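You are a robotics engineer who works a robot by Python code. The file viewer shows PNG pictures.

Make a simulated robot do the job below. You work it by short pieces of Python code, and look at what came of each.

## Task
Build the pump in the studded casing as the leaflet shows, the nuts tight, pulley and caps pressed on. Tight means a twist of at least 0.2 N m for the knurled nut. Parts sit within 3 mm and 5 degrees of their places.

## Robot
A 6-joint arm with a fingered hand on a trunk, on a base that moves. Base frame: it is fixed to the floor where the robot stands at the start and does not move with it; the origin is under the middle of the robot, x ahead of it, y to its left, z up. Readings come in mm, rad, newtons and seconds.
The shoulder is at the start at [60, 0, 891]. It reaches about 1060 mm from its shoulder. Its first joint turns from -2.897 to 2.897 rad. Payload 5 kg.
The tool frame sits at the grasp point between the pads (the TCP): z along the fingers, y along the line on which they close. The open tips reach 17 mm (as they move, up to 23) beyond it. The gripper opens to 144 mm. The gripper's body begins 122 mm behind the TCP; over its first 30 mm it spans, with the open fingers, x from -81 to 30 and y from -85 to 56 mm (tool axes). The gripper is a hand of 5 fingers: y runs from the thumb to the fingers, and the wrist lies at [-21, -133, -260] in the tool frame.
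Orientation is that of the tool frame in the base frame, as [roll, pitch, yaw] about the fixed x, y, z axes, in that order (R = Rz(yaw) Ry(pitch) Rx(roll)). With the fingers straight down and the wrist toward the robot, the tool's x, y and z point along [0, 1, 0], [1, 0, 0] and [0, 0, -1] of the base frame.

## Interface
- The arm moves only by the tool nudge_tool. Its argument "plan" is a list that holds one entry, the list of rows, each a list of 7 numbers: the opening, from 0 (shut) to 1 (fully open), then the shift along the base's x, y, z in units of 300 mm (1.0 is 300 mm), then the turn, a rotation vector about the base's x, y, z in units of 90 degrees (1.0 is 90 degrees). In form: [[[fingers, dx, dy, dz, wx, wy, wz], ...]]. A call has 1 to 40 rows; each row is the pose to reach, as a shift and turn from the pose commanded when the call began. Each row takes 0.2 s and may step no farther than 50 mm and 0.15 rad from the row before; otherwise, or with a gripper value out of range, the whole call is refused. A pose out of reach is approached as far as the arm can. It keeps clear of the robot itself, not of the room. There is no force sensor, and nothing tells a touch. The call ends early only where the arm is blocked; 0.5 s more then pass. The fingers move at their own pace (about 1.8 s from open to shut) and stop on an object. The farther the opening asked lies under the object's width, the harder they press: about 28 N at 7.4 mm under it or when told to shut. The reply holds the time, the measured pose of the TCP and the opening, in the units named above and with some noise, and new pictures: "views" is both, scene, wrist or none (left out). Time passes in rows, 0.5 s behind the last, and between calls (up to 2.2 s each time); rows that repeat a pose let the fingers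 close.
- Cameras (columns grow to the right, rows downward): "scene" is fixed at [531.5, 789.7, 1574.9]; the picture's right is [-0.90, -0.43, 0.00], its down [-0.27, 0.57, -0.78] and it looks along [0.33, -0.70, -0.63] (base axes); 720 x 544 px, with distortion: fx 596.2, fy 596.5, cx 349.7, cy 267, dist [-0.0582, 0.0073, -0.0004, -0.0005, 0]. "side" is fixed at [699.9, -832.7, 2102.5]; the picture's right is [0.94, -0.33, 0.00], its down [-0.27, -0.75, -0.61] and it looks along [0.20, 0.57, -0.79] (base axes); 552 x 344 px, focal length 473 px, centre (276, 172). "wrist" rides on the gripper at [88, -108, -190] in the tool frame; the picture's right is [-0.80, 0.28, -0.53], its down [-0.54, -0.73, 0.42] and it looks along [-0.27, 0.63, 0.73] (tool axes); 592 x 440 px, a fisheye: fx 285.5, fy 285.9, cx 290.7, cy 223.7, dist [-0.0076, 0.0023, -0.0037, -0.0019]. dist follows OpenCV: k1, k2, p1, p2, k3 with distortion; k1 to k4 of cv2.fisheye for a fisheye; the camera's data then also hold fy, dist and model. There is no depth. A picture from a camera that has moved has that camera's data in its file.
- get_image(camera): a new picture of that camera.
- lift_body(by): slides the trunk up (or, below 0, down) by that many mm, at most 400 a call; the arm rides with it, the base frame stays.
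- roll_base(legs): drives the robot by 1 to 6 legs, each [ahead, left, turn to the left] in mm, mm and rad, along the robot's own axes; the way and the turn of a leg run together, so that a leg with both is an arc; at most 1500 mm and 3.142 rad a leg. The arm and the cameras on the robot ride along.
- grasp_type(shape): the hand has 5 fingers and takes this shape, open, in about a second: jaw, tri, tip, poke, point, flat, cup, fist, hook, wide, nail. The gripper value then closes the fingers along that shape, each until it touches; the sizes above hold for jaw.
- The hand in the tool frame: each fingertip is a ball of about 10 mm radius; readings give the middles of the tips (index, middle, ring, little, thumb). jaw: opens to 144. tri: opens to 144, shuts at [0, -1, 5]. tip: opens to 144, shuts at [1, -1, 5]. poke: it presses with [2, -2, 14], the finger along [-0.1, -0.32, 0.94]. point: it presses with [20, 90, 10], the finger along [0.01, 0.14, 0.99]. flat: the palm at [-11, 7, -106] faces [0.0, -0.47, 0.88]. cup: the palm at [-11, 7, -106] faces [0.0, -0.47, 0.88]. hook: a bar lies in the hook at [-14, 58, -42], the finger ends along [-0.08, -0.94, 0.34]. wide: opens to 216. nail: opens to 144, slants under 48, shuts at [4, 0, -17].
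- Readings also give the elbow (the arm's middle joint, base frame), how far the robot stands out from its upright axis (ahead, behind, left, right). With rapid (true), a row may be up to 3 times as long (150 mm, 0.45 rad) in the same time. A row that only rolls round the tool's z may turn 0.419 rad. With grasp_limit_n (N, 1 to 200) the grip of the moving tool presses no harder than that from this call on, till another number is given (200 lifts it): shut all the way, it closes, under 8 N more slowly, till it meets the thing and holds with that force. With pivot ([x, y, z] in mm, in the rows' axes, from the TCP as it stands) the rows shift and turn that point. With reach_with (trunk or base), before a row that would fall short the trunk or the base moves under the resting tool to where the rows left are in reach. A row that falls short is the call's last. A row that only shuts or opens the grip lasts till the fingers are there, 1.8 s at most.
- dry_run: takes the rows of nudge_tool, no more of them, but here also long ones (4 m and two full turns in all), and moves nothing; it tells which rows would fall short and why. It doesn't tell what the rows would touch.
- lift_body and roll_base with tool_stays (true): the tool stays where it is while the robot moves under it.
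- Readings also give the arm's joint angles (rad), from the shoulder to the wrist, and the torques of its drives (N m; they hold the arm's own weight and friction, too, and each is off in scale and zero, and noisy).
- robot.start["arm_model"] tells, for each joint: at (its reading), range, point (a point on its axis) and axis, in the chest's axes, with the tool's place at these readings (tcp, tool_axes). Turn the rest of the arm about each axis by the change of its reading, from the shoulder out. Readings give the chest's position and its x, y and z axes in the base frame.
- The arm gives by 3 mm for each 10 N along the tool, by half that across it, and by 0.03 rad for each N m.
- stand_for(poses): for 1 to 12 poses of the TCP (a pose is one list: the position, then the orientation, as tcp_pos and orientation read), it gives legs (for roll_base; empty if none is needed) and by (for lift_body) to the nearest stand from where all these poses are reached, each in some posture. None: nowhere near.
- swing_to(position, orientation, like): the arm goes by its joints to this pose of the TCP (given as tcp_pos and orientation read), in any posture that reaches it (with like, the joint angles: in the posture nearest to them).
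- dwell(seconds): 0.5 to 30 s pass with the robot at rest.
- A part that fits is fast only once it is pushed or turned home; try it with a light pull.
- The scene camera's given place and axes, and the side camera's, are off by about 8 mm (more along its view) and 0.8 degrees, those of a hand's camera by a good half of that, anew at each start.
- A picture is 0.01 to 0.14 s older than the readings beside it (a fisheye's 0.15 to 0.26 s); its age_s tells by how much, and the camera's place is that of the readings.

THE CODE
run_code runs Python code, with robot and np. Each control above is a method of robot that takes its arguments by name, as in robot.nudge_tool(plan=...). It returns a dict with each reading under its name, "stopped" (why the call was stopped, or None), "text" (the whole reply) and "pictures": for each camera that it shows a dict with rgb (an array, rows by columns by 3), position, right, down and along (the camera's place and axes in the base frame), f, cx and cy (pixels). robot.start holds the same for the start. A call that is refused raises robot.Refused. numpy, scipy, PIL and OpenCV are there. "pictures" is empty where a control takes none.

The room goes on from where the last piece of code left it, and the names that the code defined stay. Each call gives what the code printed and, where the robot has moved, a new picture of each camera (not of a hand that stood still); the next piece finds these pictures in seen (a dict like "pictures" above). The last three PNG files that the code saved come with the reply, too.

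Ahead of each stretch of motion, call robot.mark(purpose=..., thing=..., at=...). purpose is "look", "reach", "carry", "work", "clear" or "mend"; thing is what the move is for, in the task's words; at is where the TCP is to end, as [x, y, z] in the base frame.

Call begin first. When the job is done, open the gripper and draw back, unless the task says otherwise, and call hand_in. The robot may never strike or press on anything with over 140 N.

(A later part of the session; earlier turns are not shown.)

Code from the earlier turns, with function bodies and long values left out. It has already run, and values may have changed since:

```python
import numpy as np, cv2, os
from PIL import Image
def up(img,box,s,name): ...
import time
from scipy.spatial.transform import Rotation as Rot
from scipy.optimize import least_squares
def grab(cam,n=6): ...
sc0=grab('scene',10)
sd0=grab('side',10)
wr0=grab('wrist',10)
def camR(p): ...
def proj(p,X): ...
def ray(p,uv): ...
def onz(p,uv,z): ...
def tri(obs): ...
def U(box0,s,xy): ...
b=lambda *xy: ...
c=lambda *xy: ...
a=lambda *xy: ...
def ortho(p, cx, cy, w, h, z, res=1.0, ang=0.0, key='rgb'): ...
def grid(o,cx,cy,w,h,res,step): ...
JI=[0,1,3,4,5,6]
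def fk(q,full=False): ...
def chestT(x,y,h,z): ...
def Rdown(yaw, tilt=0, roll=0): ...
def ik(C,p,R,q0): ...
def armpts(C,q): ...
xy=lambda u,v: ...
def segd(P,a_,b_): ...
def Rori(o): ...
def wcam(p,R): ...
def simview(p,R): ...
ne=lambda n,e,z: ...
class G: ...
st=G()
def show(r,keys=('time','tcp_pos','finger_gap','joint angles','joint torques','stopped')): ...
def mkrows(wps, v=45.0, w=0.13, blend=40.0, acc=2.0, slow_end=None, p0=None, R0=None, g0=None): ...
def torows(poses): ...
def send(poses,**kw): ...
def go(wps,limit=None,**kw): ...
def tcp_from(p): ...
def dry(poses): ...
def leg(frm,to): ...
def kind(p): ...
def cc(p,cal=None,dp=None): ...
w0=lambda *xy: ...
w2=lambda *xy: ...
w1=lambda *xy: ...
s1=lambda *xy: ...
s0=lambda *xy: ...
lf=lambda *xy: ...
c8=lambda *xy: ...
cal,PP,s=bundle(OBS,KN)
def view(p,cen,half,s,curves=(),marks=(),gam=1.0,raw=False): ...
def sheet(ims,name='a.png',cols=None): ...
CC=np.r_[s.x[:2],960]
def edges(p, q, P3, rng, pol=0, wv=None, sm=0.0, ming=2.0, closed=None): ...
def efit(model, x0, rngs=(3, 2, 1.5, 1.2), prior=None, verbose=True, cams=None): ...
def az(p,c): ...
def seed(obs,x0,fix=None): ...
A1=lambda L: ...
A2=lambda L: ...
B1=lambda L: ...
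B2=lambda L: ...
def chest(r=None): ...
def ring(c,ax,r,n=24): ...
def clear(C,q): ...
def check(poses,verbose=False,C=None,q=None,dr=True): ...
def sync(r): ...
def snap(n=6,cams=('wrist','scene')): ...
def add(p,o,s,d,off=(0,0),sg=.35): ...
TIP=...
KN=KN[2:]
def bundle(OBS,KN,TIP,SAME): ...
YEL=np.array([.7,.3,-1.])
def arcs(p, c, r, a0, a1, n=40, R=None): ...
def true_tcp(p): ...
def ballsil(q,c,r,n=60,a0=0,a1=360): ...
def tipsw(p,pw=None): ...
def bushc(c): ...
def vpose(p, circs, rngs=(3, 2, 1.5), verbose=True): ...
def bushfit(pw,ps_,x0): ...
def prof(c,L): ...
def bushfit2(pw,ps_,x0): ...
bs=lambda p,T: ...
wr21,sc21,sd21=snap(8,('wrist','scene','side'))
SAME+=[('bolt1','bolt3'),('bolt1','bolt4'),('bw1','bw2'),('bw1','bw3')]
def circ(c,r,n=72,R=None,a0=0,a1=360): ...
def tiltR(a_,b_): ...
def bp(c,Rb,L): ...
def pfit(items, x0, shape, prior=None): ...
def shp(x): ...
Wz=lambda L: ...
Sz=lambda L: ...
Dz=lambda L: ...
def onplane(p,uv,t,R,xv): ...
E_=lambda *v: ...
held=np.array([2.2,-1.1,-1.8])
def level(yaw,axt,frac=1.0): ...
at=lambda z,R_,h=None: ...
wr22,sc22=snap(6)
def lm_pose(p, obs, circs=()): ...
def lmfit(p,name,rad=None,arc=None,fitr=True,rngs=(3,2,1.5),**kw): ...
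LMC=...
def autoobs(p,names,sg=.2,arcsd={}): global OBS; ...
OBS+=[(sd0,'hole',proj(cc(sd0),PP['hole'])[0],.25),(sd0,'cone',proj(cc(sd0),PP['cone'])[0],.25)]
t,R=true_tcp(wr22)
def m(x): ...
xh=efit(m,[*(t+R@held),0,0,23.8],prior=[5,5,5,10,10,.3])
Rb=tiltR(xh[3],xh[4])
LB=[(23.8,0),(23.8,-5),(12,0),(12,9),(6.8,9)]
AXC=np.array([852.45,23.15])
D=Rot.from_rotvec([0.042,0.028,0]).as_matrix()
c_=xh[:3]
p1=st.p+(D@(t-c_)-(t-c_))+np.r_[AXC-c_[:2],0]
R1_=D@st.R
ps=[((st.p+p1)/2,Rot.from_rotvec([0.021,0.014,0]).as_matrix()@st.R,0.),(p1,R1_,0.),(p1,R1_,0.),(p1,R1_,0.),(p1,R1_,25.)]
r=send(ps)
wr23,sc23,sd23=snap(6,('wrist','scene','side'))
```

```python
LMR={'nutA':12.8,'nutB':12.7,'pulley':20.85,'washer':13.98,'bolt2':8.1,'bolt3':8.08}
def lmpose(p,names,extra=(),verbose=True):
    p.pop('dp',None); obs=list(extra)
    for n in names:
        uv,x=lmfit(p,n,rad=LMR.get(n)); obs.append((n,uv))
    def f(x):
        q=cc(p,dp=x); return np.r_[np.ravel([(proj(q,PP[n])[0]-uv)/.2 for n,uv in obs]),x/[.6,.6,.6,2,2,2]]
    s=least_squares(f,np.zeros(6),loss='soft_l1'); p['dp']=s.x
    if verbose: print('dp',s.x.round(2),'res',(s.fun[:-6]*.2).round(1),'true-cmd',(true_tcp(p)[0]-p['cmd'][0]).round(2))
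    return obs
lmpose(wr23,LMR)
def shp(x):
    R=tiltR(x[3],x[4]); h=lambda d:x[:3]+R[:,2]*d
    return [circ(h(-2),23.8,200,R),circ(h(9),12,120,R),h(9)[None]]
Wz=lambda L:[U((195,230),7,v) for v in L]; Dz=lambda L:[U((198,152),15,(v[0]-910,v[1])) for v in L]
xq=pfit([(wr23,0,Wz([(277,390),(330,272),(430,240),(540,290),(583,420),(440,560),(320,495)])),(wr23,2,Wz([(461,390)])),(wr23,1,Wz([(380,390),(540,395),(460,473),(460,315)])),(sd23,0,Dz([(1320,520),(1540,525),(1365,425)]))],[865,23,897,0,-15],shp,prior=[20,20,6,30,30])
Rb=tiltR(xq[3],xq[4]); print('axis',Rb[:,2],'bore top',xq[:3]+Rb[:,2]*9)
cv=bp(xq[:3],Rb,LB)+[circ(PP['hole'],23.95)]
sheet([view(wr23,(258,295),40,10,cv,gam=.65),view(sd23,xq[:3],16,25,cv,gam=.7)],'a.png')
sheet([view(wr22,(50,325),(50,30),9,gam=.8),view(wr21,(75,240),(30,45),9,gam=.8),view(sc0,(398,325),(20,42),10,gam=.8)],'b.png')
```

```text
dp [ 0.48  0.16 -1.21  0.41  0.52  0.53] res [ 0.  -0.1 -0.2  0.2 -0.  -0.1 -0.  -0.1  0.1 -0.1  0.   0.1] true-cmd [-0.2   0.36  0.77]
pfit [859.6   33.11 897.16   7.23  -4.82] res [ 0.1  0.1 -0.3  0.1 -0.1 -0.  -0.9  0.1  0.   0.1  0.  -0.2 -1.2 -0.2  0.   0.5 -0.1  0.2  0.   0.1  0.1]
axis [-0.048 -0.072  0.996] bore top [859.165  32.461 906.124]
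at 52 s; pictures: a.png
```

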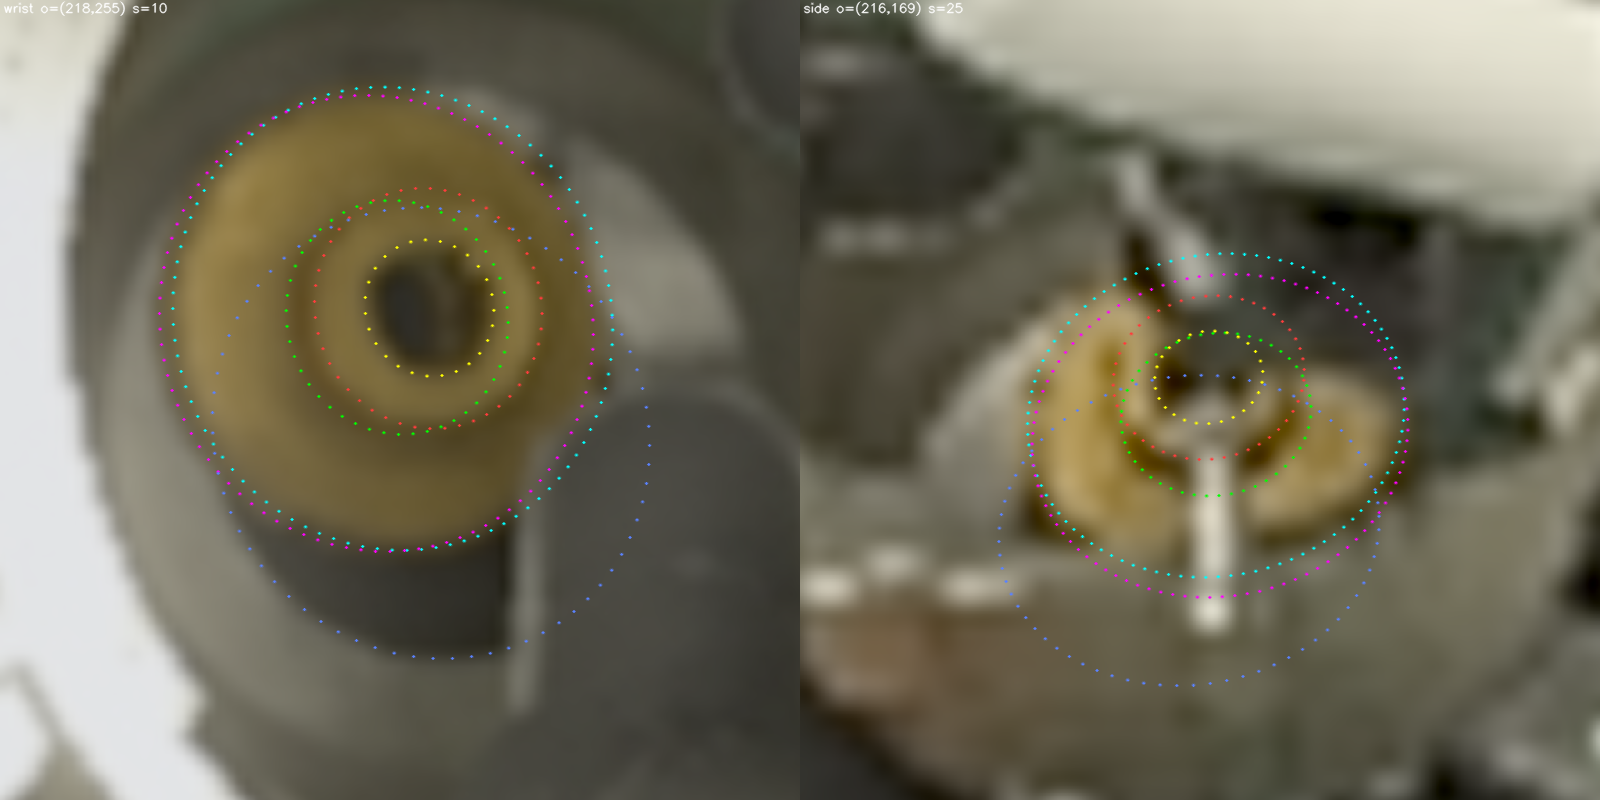

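```python
_sheet=sheet
def sheet(*a_,**k): _sheet(*a_,**k); time.sleep(1.1)
def sil(p,A,Bp,r,n=20):
    q=cc(p); A=np.array(A,float); Bp=np.array(Bp,float); P=np.linspace(A,Bp,n); d=(Bp-A)/np.linalg.norm(Bp-A); v=P-q['position']; v-=np.outer(v@d,d); L=np.linalg.norm(v,axis=1)[:,None]; e=np.cross(d,v/L)
    k=r*r/L/L; base=P-v*k; w=r*np.sqrt(1-k); return base+e*w,base-e*w
def m(x):
    at_=lambda z:np.r_[x[:2]+(x[2:4]-x[:2])*(z-890)/110,z]; out=[]
    for p in(wr21,wr22,wr23,sc0,sd0,wr0):
        for P in sil(p,at_(900),at_(982),x[4]): out.append(dict(p=p,P=P,w=.5 if p in(sd0,wr0) else 1)) if False else out.append(dict(p=p,P=P))
        for P in sil(p,at_(994),at_(1002),x[5],6): out.append(dict(p=p,P=P))
    return out
xs=efit(m,[743,177,742,178,6,4.5],(2,1.5,1))
at_=lambda z:np.r_[xs[:2]+(xs[2:4]-xs[:2])*(z-890)/110,z]
cv=[circ(at_(1006),xs[5],24),circ(at_(991),xs[4],24),circ(at_(886),11,36),circ(at_(866),11,36),circ(at_(886),xs[4],24)]
sheet([view(wr22,(50,325),(50,45),7,cv,gam=.8),view(wr21,(75,240),(30,45),7,cv,gam=.8),view(sc0,(398,325),(20,45),7,cv,gam=.8)],'a.png')
```

```text
fit [741.3  178.26 741.41 178.08   5.87   4.75] +- [0.09 0.23 0.05 0.12 0.03 0.04] n [18, 20, 6, 6, 20, 20, 6, 6, 19, 20, 6, 6, 19, 19, 5, 5, 10, 19, 6, 6, 20, 17, 6, 6] med 0.105
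at 52 s; pictures: none, as the robot has not moved
```

View /workdir/runs/start0/a.png

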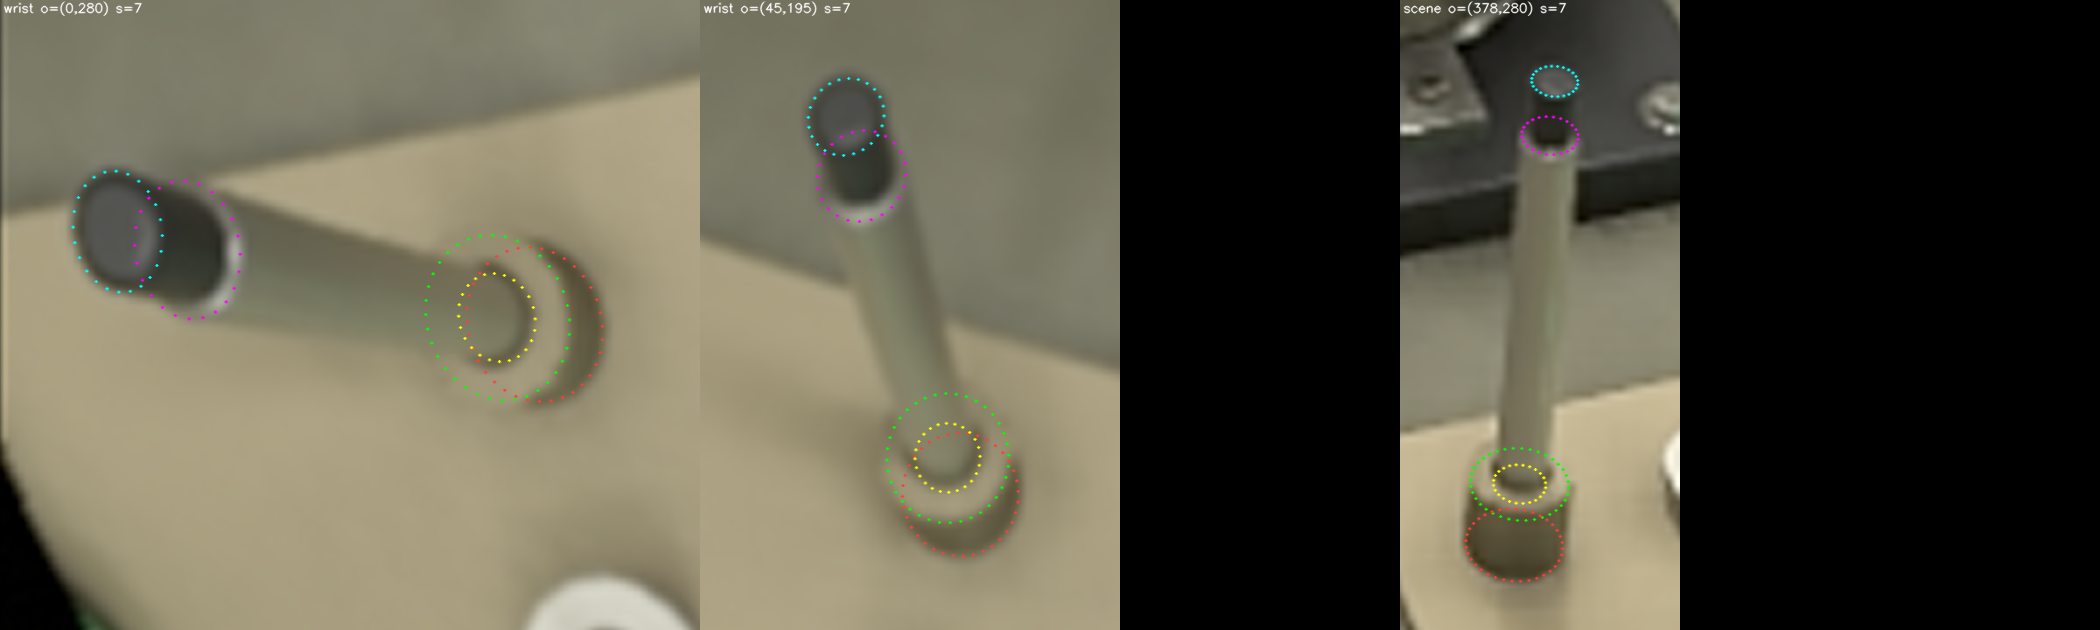

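```python
def sheet(ims,name='a.png',cols=None):
    cols=cols or len(ims); rows=[]
    for k in range(0,len(ims),cols):
        g=ims[k:k+cols]; h=max(i.shape[0] for i in g); rows.append(np.hstack([np.pad(i,((0,h-i.shape[0]),(0,4),(0,0))) for i in g]))
    w=max(i.shape[1] for i in rows); o=np.vstack([np.pad(i,((0,4),(0,w-i.shape[1]),(0,0))) for i in rows])
    k=min(1,1900/max(o.shape[:2]))
    if k<1: o=cv2.resize(o,None,fx=k,fy=k,interpolation=cv2.INTER_AREA); print('scaled',k)
    Image.fromarray(o).save(name)
def show(r,keys=None):
    st.last=r; st.log.append(r); R=Rori(r['orientation']); ft=r['fingertips']
    print('t',r['time'],'tcp',r['tcp_pos'],'yaw',round(np.degrees(np.arctan2(R[1,1],R[0,1])),1),'gap',r['finger_gap'],'q',np.array(r['joint angles'])[JI].round(2),'tq',np.array(r['joint torques'])[JI].round(1),'chest',r['chest position'][2],'tips',ft[0],ft[1],ft[4])
    if r.get('stopped'): print(r['text'])
robot.mark(purpose='clear',thing='bronze bush',at=[835,45,1050])
ps=mkrows([(st.p+[-2,0,45],None,None),((835,45,1052),Rdown(8),None)],v=30,blend=20); check(ps,dr=False); r=send(ps)
robot.mark(purpose='reach',thing='shaft',at=[741,178,987])
r=robot.grasp_type(shape='tri'); show(r); st.gap=144.
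Rs=Rdown(20,-2.2); SH=np.array([741.35,178.2])
ps=mkrows([((760,150,1055),Rs,60),(np.r_[SH,1030],Rs,32)],v=35,blend=25); check(ps); r=send(ps)
wr24,sc24=snap(6)
sheet([view(wr24,(240,300),70,6,gam=.7),view(sc24,np.r_[SH,1030],50,8.4,gam=.7)],'a.png')
```

```text
n 6 min clear [214  63 349] max dq 0.08 min|q6| 0.72 q end [-1.06  0.13  0.    2.08 -1.1   1.    1.47]
t 53.9 tcp [836.4, 44.7, 1052.9] yaw 7.9 gap 24.6 q [-1.07  0.13  2.08 -1.1   1.    1.47] tq [  0.9 -13.9 -18.7  -1.6  -0.2   0. ] chest 1180.1 tips [2.5, 23.4, -15.0] [-12.5, -5.5, -66.7] [2.6, -23.2, -16.4]
  rows 6 err [ 1.4 -0.3  0.9] [-0.002 -0.003 -0.001]
t 54.8 tcp [837.2, 44.6, 1051.9] yaw 7.9 gap 134.9 q [-1.06  0.13  2.08 -1.1   1.    1.47] tq [ -0.6 -14.2 -18.6  -1.6  -0.2   0. ] chest 1180.1 tips [11.5, 80.0, 5.6] [-13.1, 75.0, 6.0] [1.3, -80.8, 4.3]
n 9 min clear [294 133 331] max dq 0.05 min|q6| 1.0 q end [-1.28  0.39  0.    1.8  -1.14  1.03  1.48]
every row is in reach
t 57.1 tcp [742.3, 177.4, 1031.1] yaw 20.0 gap 36.8 q [-1.28  0.39  1.8  -1.14  1.03  1.48] tq [  0.8 -18.8 -18.8  -1.8  -0.3  -0.1] chest 1178.8 tips [12.1, 24.3, 5.2] [-13.2, 25.0, 4.9] [0.1, -32.1, 4.3]
  rows 9 err [ 0.9 -0.8  1.1] [-0.002  0.001 -0.001]
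  cam-tcp err [ 0.78 -0.04  2.4 ] [0.    0.002 0.002]
at 57 s; pictures: scene, wrist, side, a.png
```

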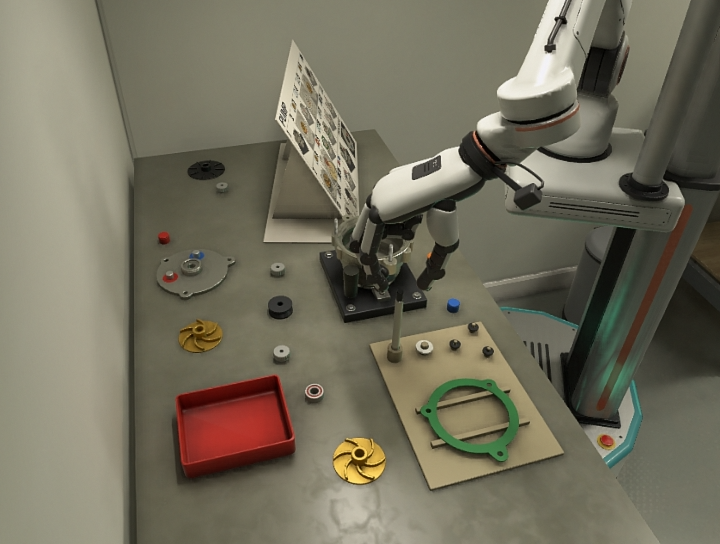

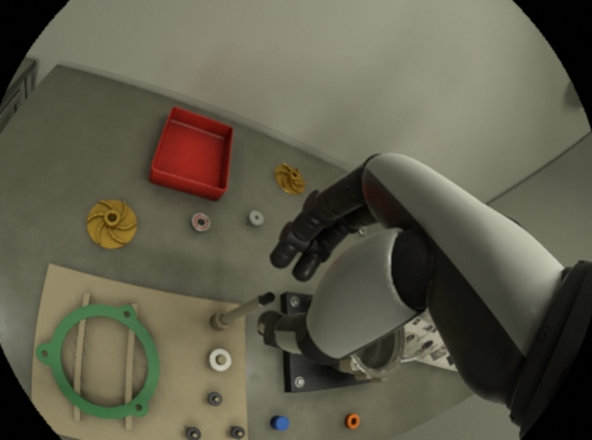

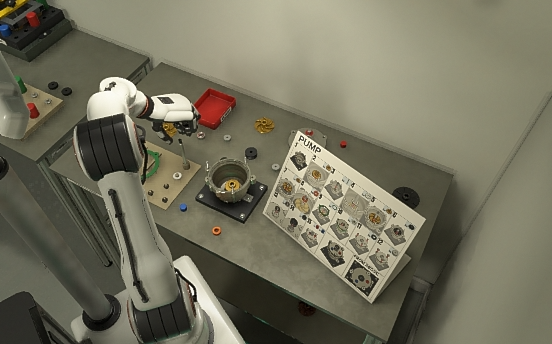

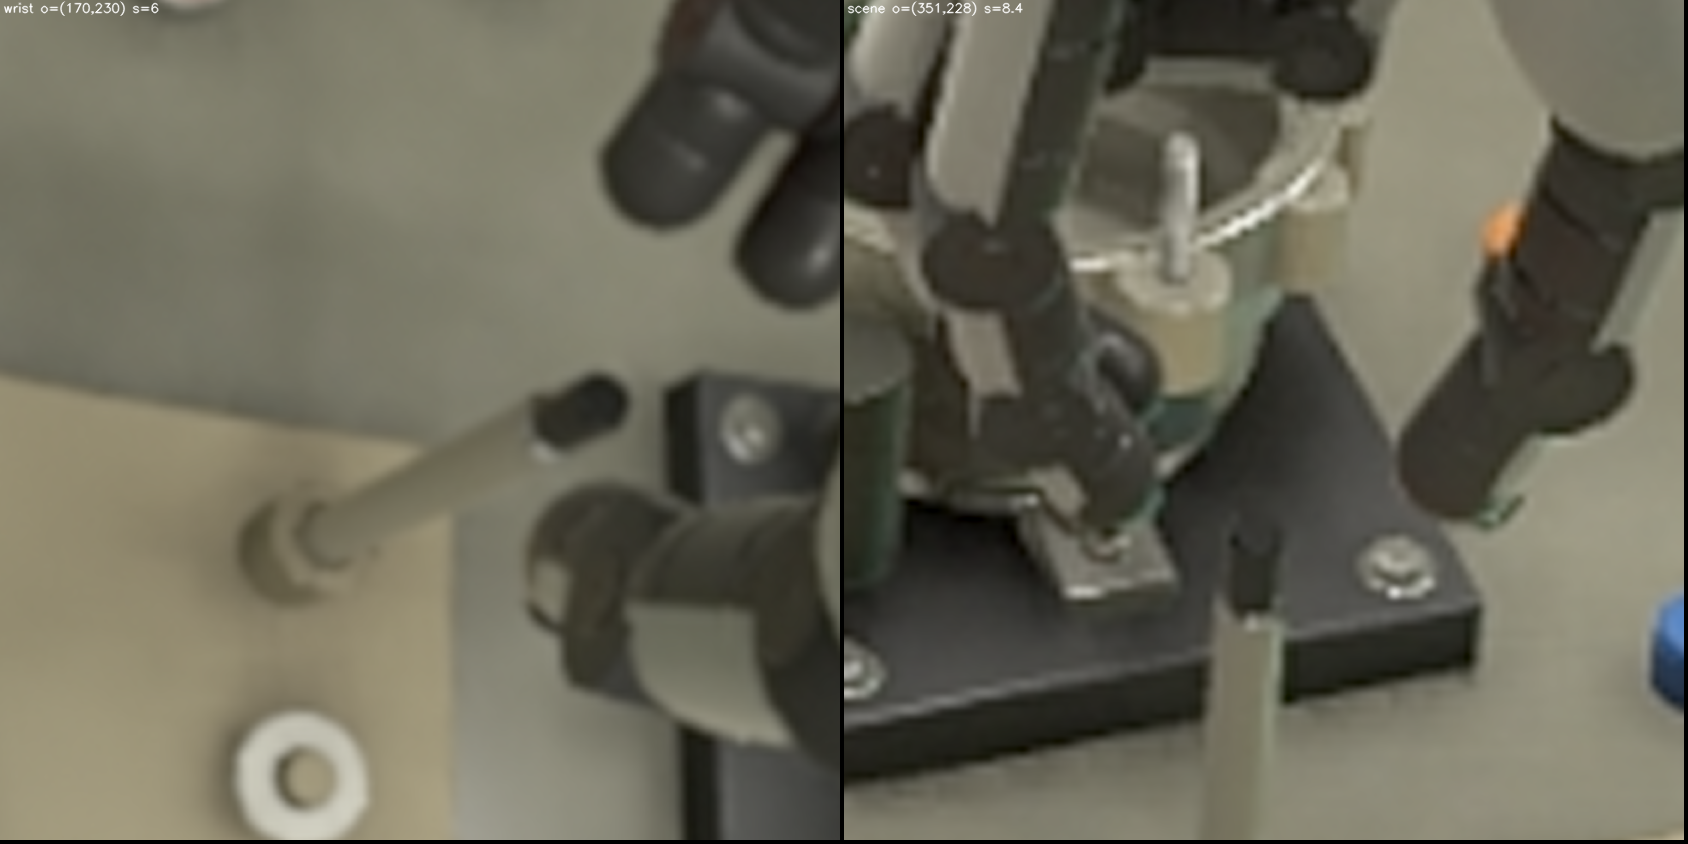

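```python
lmpose(wr24,['nutA','washer','bolt2','bolt3'])
ERR=true_tcp(wr24)[0]-st.p; ERR[2]=.5
tgt=np.r_[SH,980]-Rs@[-0.3,3.3,5]-ERR
ps=mkrows([(tgt+[0,0,25],Rs,24),(tgt,Rs,18)],v=20,blend=10)+[(tgt,Rs,0.)]*4
r=send(ps,grasp_limit_n=9)
wr25,sc25=snap(6); lmpose(wr25,['nutA','washer'])
sheet([view(wr25,(255,295),60,7,gam=.7),view(sc25,np.r_[SH,970],50,8.4,gam=.7)],'a.png')
```

```text
dp [ 0.94  0.05 -0.32 -0.49 -0.23 -0.13] res [ 0.   0.3 -0.  -0.1  0.1 -0.2 -0.   0. ] true-cmd [1.73 0.01 2.09]
t 60.6 tcp [737.3, 176.1, 984.7] yaw 20.1 gap 1.2 q [-1.29  0.45  1.83 -1.19  0.96  1.61] tq [ -0.3 -19.  -18.1  -1.7  -0.1  -0. ] chest 1178.8 tips [13.3, 8.7, 5.9] [-11.8, 7.4, 4.6] [-0.4, -12.2, 3.5]
  rows 9 err [ 1.1 -1.2  0.3] [-0.001 -0.001  0.001]
  cam-tcp err [-0.29 -0.56  1.47] [ 0.003 -0.     0.002]
dp [ 1.2   0.01 -0.5  -0.66  0.67 -0.35] res [-0.   0.3  0.1 -0.2] true-cmd [ 0.92 -0.55  0.97]
at 61 s; pictures: scene, wrist, side, a.png
```

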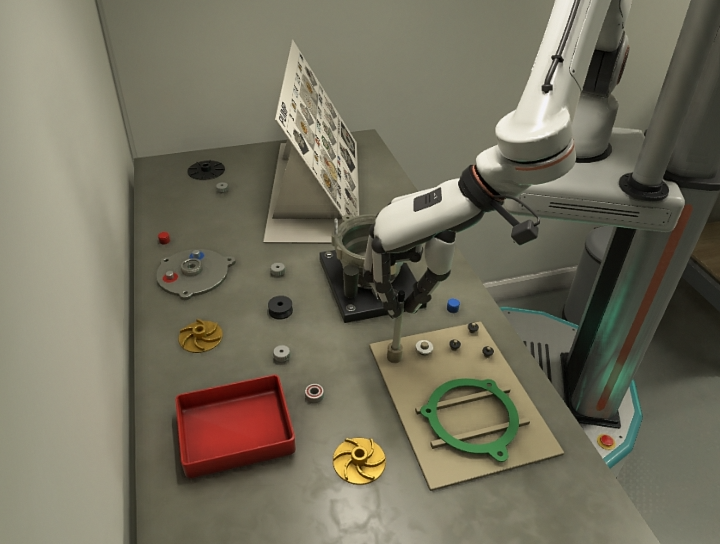

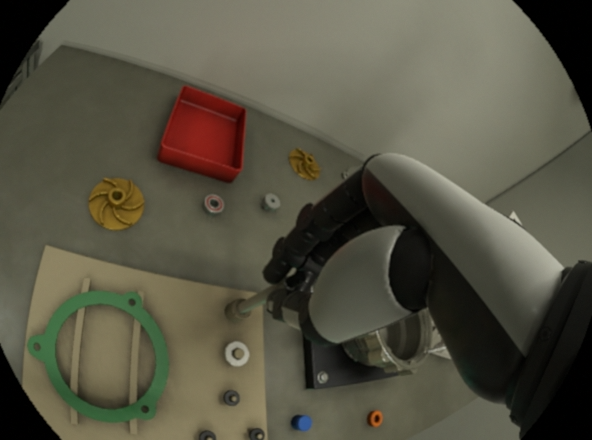

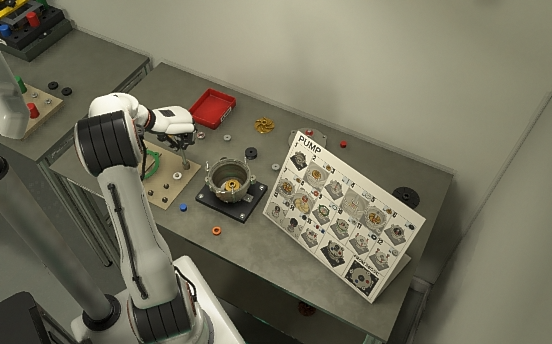

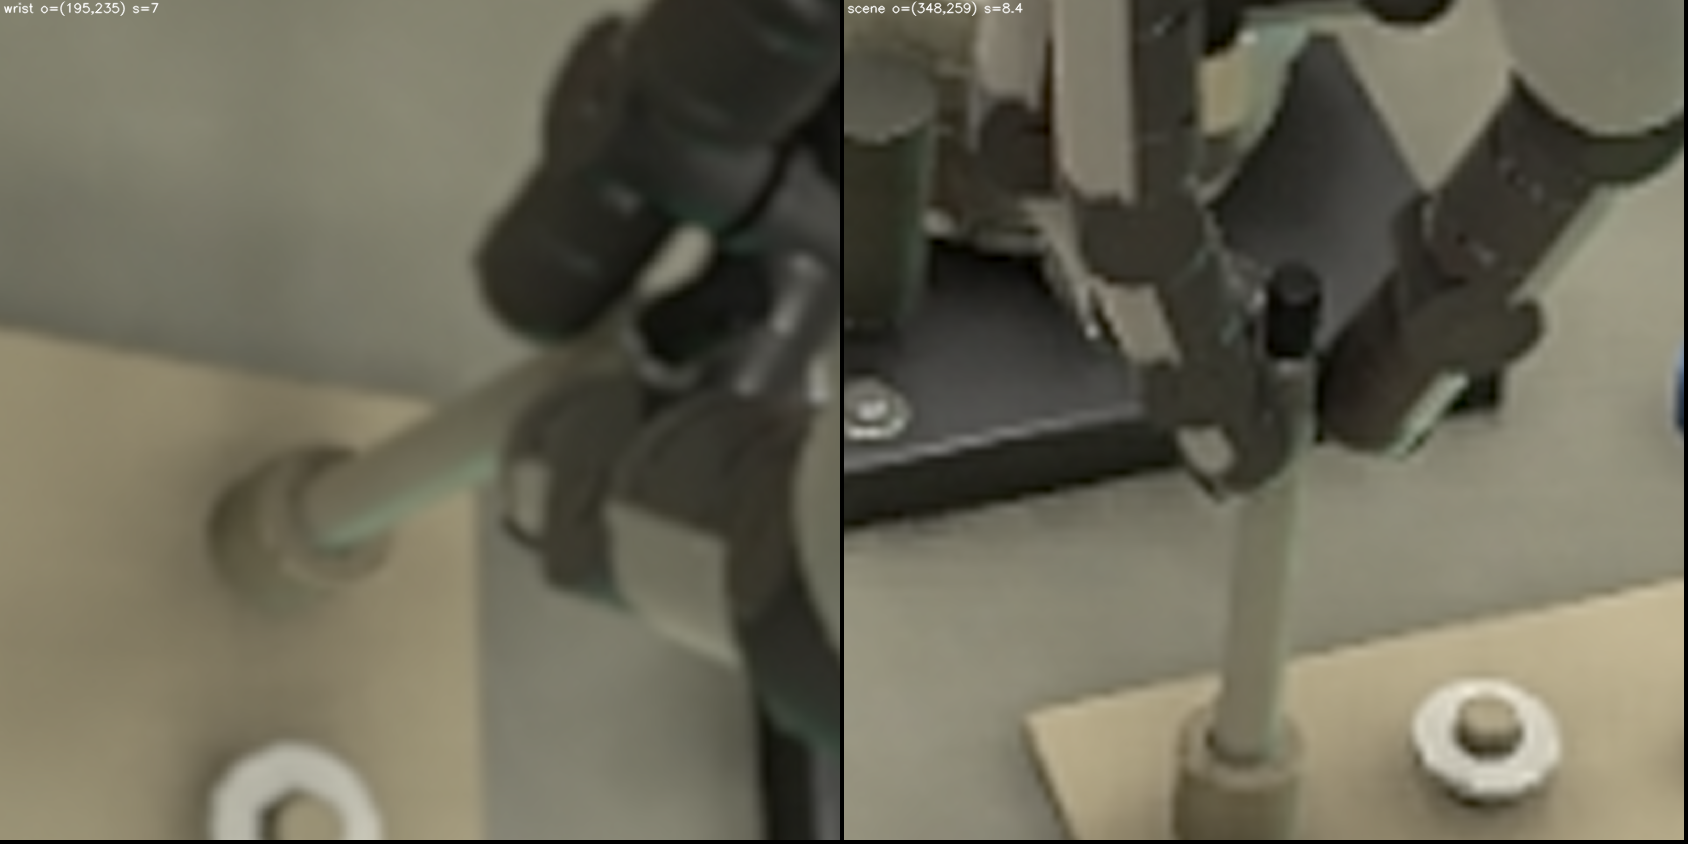

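```python
robot.mark(purpose='carry',thing='shaft',at=[855,31,1022])
r=go([(st.p+[0,0,12],None,None)],v=6,acc=1)
wr26,sc26=snap(4)
sheet([view(wr25,(275,285),40,6,gam=.6),view(wr26,(275,285),40,6,gam=.6),view(sc25,np.r_[SH,990],30,8,gam=.7),view(sc26,np.r_[SH,990],30,8,gam=.7)],'a.png')
```

```text
t 61.9 tcp [737.1, 178.0, 996.9] yaw 19.8 gap 0.0 q [-1.29  0.44  1.83 -1.18  0.98  1.57] tq [ -0.8 -19.  -18.7  -1.7   0.    0. ] chest 1178.8 tips [13.3, 8.7, 5.9] [-11.8, 7.4, 4.6] [-0.3, -12.5, 4.1]
  rows 4 err [0.9 0.7 0.5] [ 0.002  0.001 -0.003]
  cam-tcp err [ 0.05 -0.16  2.19] [0.001 0.    0.002]
scaled 0.981404958677686
at 62 s; pictures: scene, wrist, side, a.png
```

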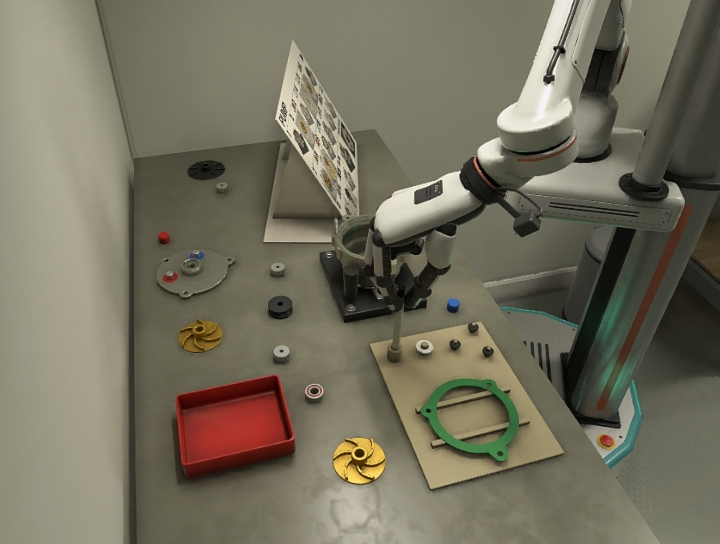

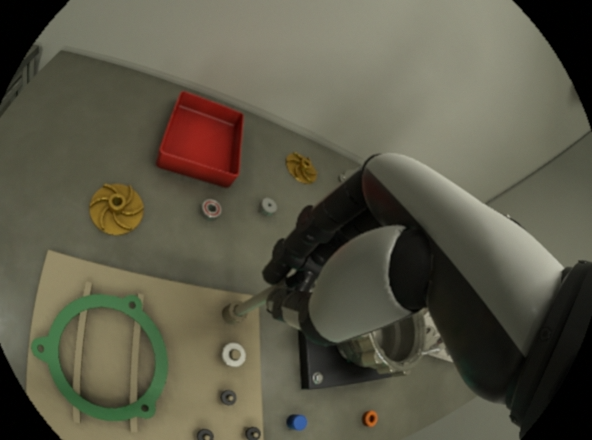

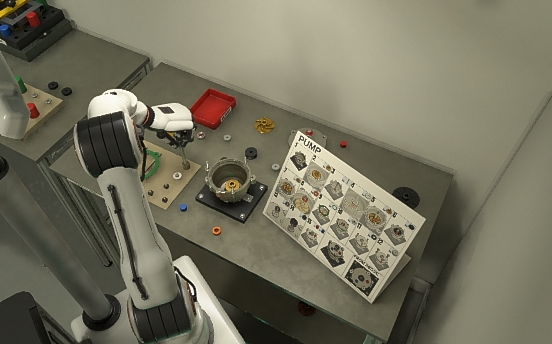

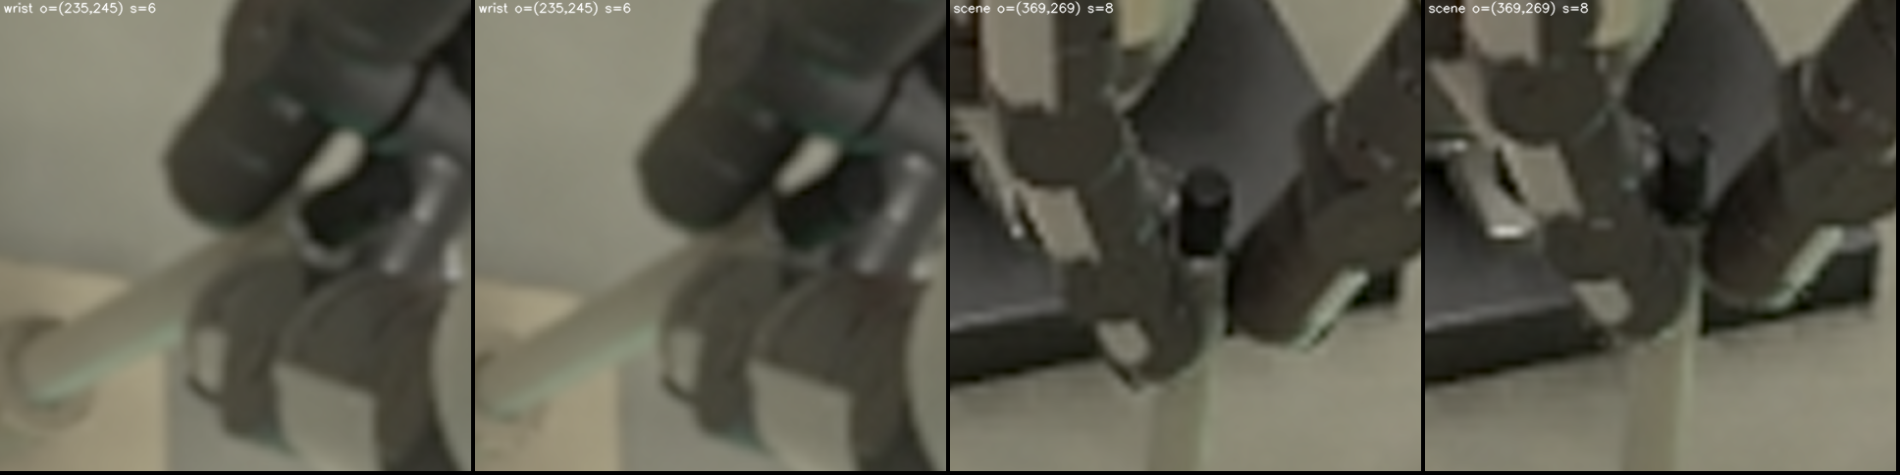

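```python
t25,R25=true_tcp(wr25); hb=R25.T@(np.r_[SH,866]-t25); print('shaft end in tool',hb)
ERR=np.array([0.7,-0.2,1.0])
at2=lambda xy_,z,R_=Rs:np.r_[xy_,z]-R_@hb-ERR
B0=np.array([859.2,32.5])
ps=mkrows([(st.p+[0,0,60],None,None),(at2(SH+[15,-10],1016),None,None),(at2(B0+[-8,12],1018),None,None),(at2(B0,975),None,None),(at2(B0,917),None,None)],v=32,blend=[20,35,25,15],acc=2.5,slow_end=(10,10)); check(ps,dr=False)
print([ (p+Rs@hb).round(0).tolist() for p,_,_ in ps])
r=send(ps)
wr27,sc27,sd27=snap(6,('wrist','scene','side')); lmpose(wr27,['nutA','nutB','pulley','washer','bolt2','bolt3'])
sheet([view(wr27,(255,295),60,8,gam=.65),view(sd27,CC-[0,0,20],32,14,gam=.7)],'a.png')
```

```text
shaft end in tool [ -0.298  -0.177 119.421]
n 17 min clear [262  99 332] max dq 0.09 min|q6| 0.74 q end [-0.99  0.07  0.    2.21 -1.17  0.74  1.46]
[[740.0, 179.0, 883.0], [740.0, 179.0, 901.0], [741.0, 178.0, 929.0], [745.0, 176.0, 959.0], [751.0, 172.0, 988.0], [763.0, 158.0, 1010.0], [781.0, 135.0, 1016.0], [799.0, 111.0, 1016.0], [818.0, 88.0, 1016.0], [836.0, 64.0, 1017.0], [852.0, 43.0, 1005.0], [857.0, 34.0, 977.0], [858.0, 33.0, 951.0], [858.0, 33.0, 934.0], [858.0, 33.0, 923.0], [858.0, 33.0, 918.0], [858.0, 33.0, 916.0]]
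t 65.6 tcp [854.9, 30.5, 1035.1] yaw 19.8 gap 0.0 q [-0.99  0.07  2.21 -1.18  0.74  1.46] tq [ -0.6 -13.5 -19.5  -1.5  -0.3   0.1] chest 1179.7 tips [13.8, 7.3, 6.2] [-13.0, 5.8, 4.8] [0.2, -10.6, 3.7]
  rows 17 err [ 0.6 -1.  -0.2] [-0.001  0.002 -0.003]
  cam-tcp err [-1.26 -0.3   0.88] [-0.     0.003  0.003]
dp [ 2.9   0.15  0.45  0.75 -0.86  0.19] res [ 0.   0.1 -0.2 -0.   0.  -0.1 -0.  -0.  -0.   0.1  0.3 -0.1] true-cmd [ 1.64 -0.15  1.33]
at 66 s; pictures: scene, wrist, side, a.png
```

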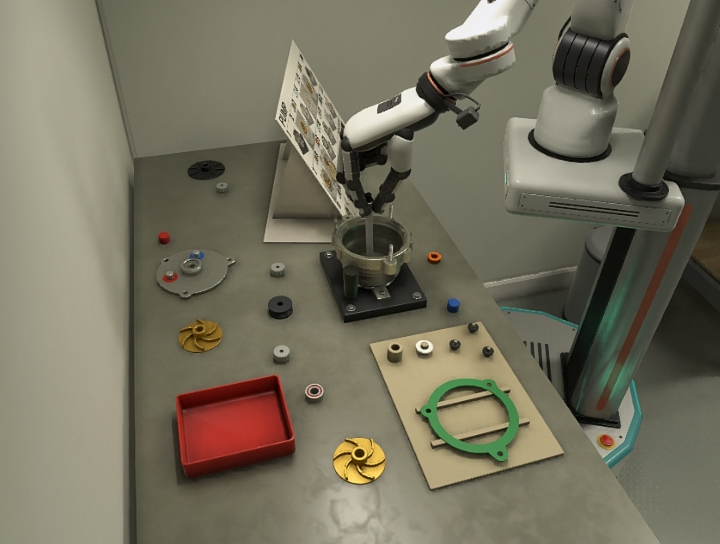

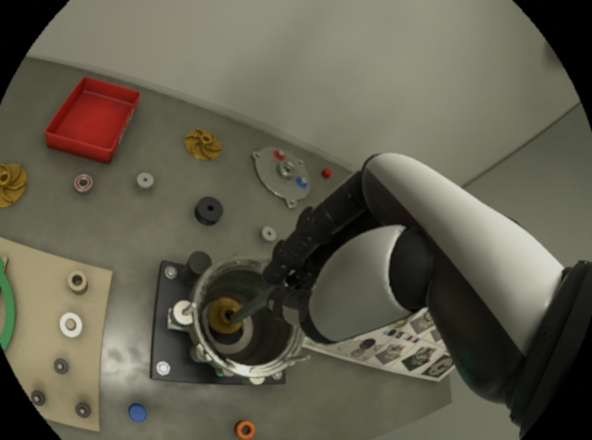

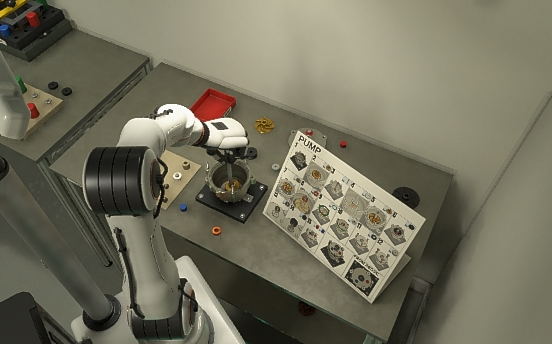

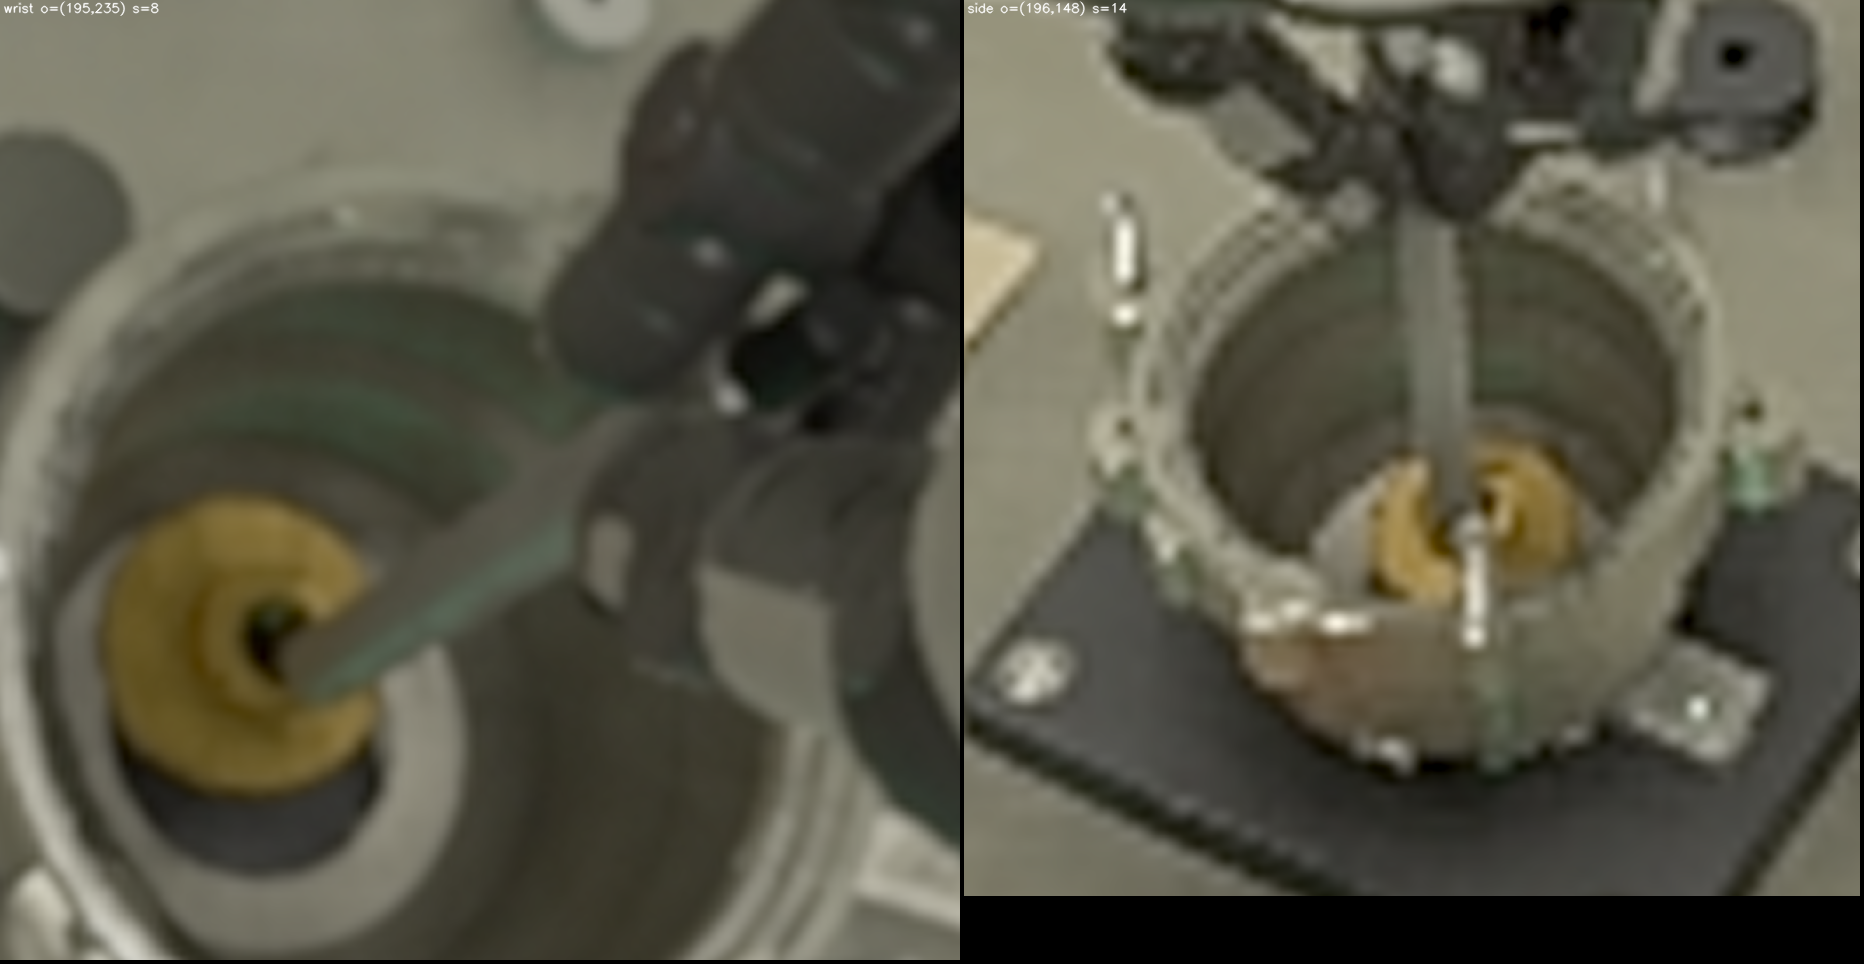

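```python
def shaftfit(views,x0,zr=(920,1000),r=5.87,prior=None):
    # x: centre xy at z=zr[0], xy at z=zr[1]; views: (picture,z0,z1)
    def m(x):
        at_=lambda z:np.r_[x[:2]+(x[2:4]-x[:2])*(z-zr[0])/(zr[1]-zr[0]),z]
        return [dict(p=p,P=P,ming=1.2) for p,z0,z1 in views for P in sil(p,at_(z0),at_(z1),r,24)]
    x=efit(m,x0,(2.5,2,1.5,1),prior=prior); return x,(lambda z:np.r_[x[:2]+(x[2:4]-x[:2])*(z-zr[0])/(zr[1]-zr[0]),z])
xs,sa=shaftfit([(wr27,922,1003),(sc27,945,1008),(sd27,930,1000)],[856,31,858,32])
def m(x):
    Rb=tiltR(x[3],x[4]); h=lambda d:x[:3]+Rb[:,2]*d
    return [dict(p=wr27,P=arcs(wr27,h(-2.5),23.8,-120,110,R=Rb),wv=YEL),dict(p=wr23,P=arcs(wr23,h(-2.5),23.8,-170,75,R=Rb),wv=YEL),dict(p=wr23,P=arcs(wr23,h(9),6.8,0,360,24,R=Rb),wv=YEL,w=.5),dict(p=sd27,P=arcs(sd27,h(-1),23.8,90,150,10,R=Rb),wv=YEL),dict(p=sd27,P=arcs(sd27,h(-1),23.8,230,280,10,R=Rb),wv=YEL)]
xq=efit(m,xq[:5],prior=[3,3,3,5,5]); Rb=tiltR(xq[3],xq[4]); print('bore top',xq[:3]+Rb[:,2]*9,'shaft at 916',sa(916),'at 1030',sa(1030))
cv=[circ(sa(z),5.87,24) for z in(916,912,1041)]+[circ(xq[:3]+Rb[:,2]*9,6.8,24),circ(xq[:3]-Rb[:,2]*2.5,23.8,60,Rb)]
sheet([view(wr27,(240,305),(55,40),10,cv,gam=.65),view(sc27,sa(990),(22,50),8,cv,gam=.7),view(sd27,sa(950),(12,25),16,cv,gam=.7)],'a.png')
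```

```text
fit [854.29  26.86 856.34  31.83] +- [0.44 0.24 0.29 0.3 ] n [22, 21, 24, 24, 24, 24] med 0.146
fit [859.97  32.7  895.49  12.43  -3.03] +- [0.27 0.15 0.77 2.16 1.9 ] n [40, 40, 24, 10, 10] med 0.141
bore top [859.698  31.586 904.417] shaft at 916 [854.189  26.609 916.   ] at 1030 [ 857.101   33.69  1030.   ]
at 66 s; pictures: a.png
```

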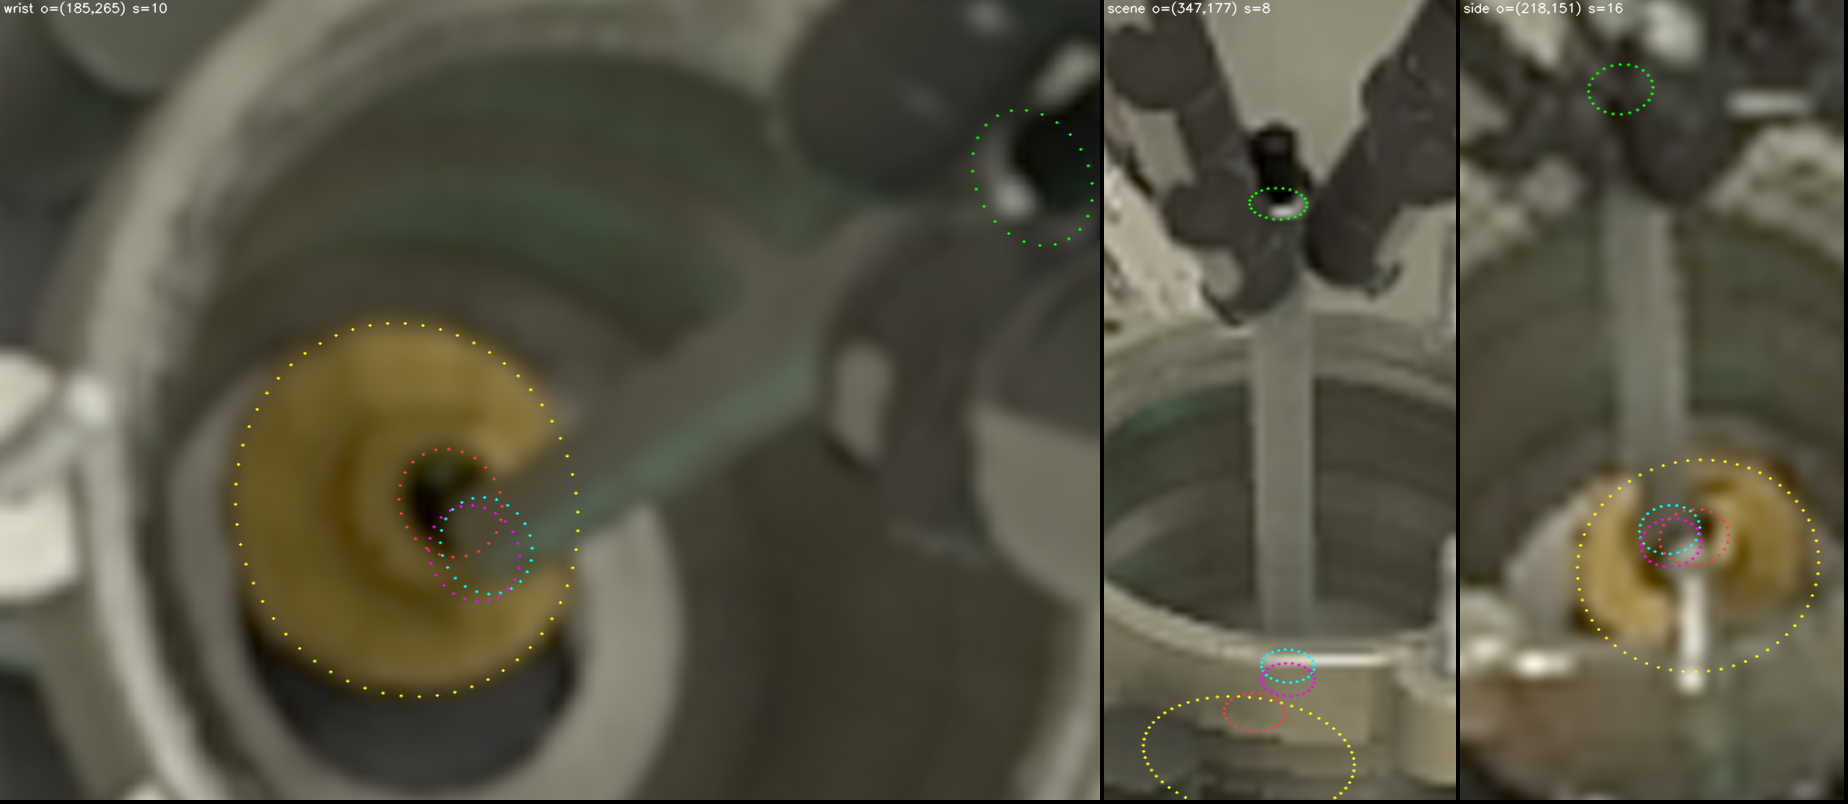

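```python
def rel(pw,pt,moves):
    # moves: (world place for the held point pt, rotvec) -> commanded poses, relative to the view pw
    t,R=true_tcp(pw); p0,R0_=pw['cmd']; out=[]
    for to,rv in moves:
        D=Rot.from_rotvec(rv).as_matrix(); out.append((p0+(np.array(to,float)+D@(t-pt)-t),D@R0_,None))
    return out
end=sa(917.); rv1=[0.092,-0.036,0]; rv2=[0.062,-0.026,0]
robot.mark(purpose='mend',thing='bronze bush',at=[850,20,1012])
w_=rel(wr27,end,[((859.6,31.9,912),rv1),((859.8,32.3,898),rv1)])
ps=mkrows(w_,v=5,w=.04,blend=2,acc=1)
ps+=mkrows(rel(wr27,end,[((851.9,22.4,894),rv2)]),v=3,w=.03,acc=1,p0=ps[-1][0],R0=ps[-1][1])
r=send(ps)
wr28,sc28,sd28=snap(6,('wrist','scene','side')); lmpose(wr28,['nutA','nutB','pulley','washer','bolt2','bolt3'])
cv=[circ(PP['hole'],23.95)]
sheet([view(wr28,(240,305),(60,50),9,cv,gam=.65),view(sd28,CC-[0,0,20],28,14,cv,gam=.7)],'a.png')
```

```text
t 68.3 tcp [848.9, 18.4, 1012.3] yaw 19.9 gap 0.0 q [-1.    0.06  2.33 -1.38  0.66  1.77] tq [ -0.2 -12.8 -17.7  -1.2   0.2  -0. ] chest 1179.7 tips [13.8, 7.3, 6.2] [-13.0, 5.8, 4.8] [0.2, -10.6, 3.7]
  rows 12 err [ 0.1 -1.4 -0.1] [ 0.005 -0.001  0.001]
  cam-tcp err [0.57 0.69 0.43] [ 0.005 -0.     0.005]
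dp [ 0.55 -0.61 -0.07 -0.29  0.23 -0.4 ] res [ 0.1  0.  -0.1  0.1 -0.1 -0.   0.  -0.  -0.   0.1  0.2 -0.1] true-cmd [1.12 0.08 0.36]
at 69 s; pictures: scene, wrist, side, a.png
```

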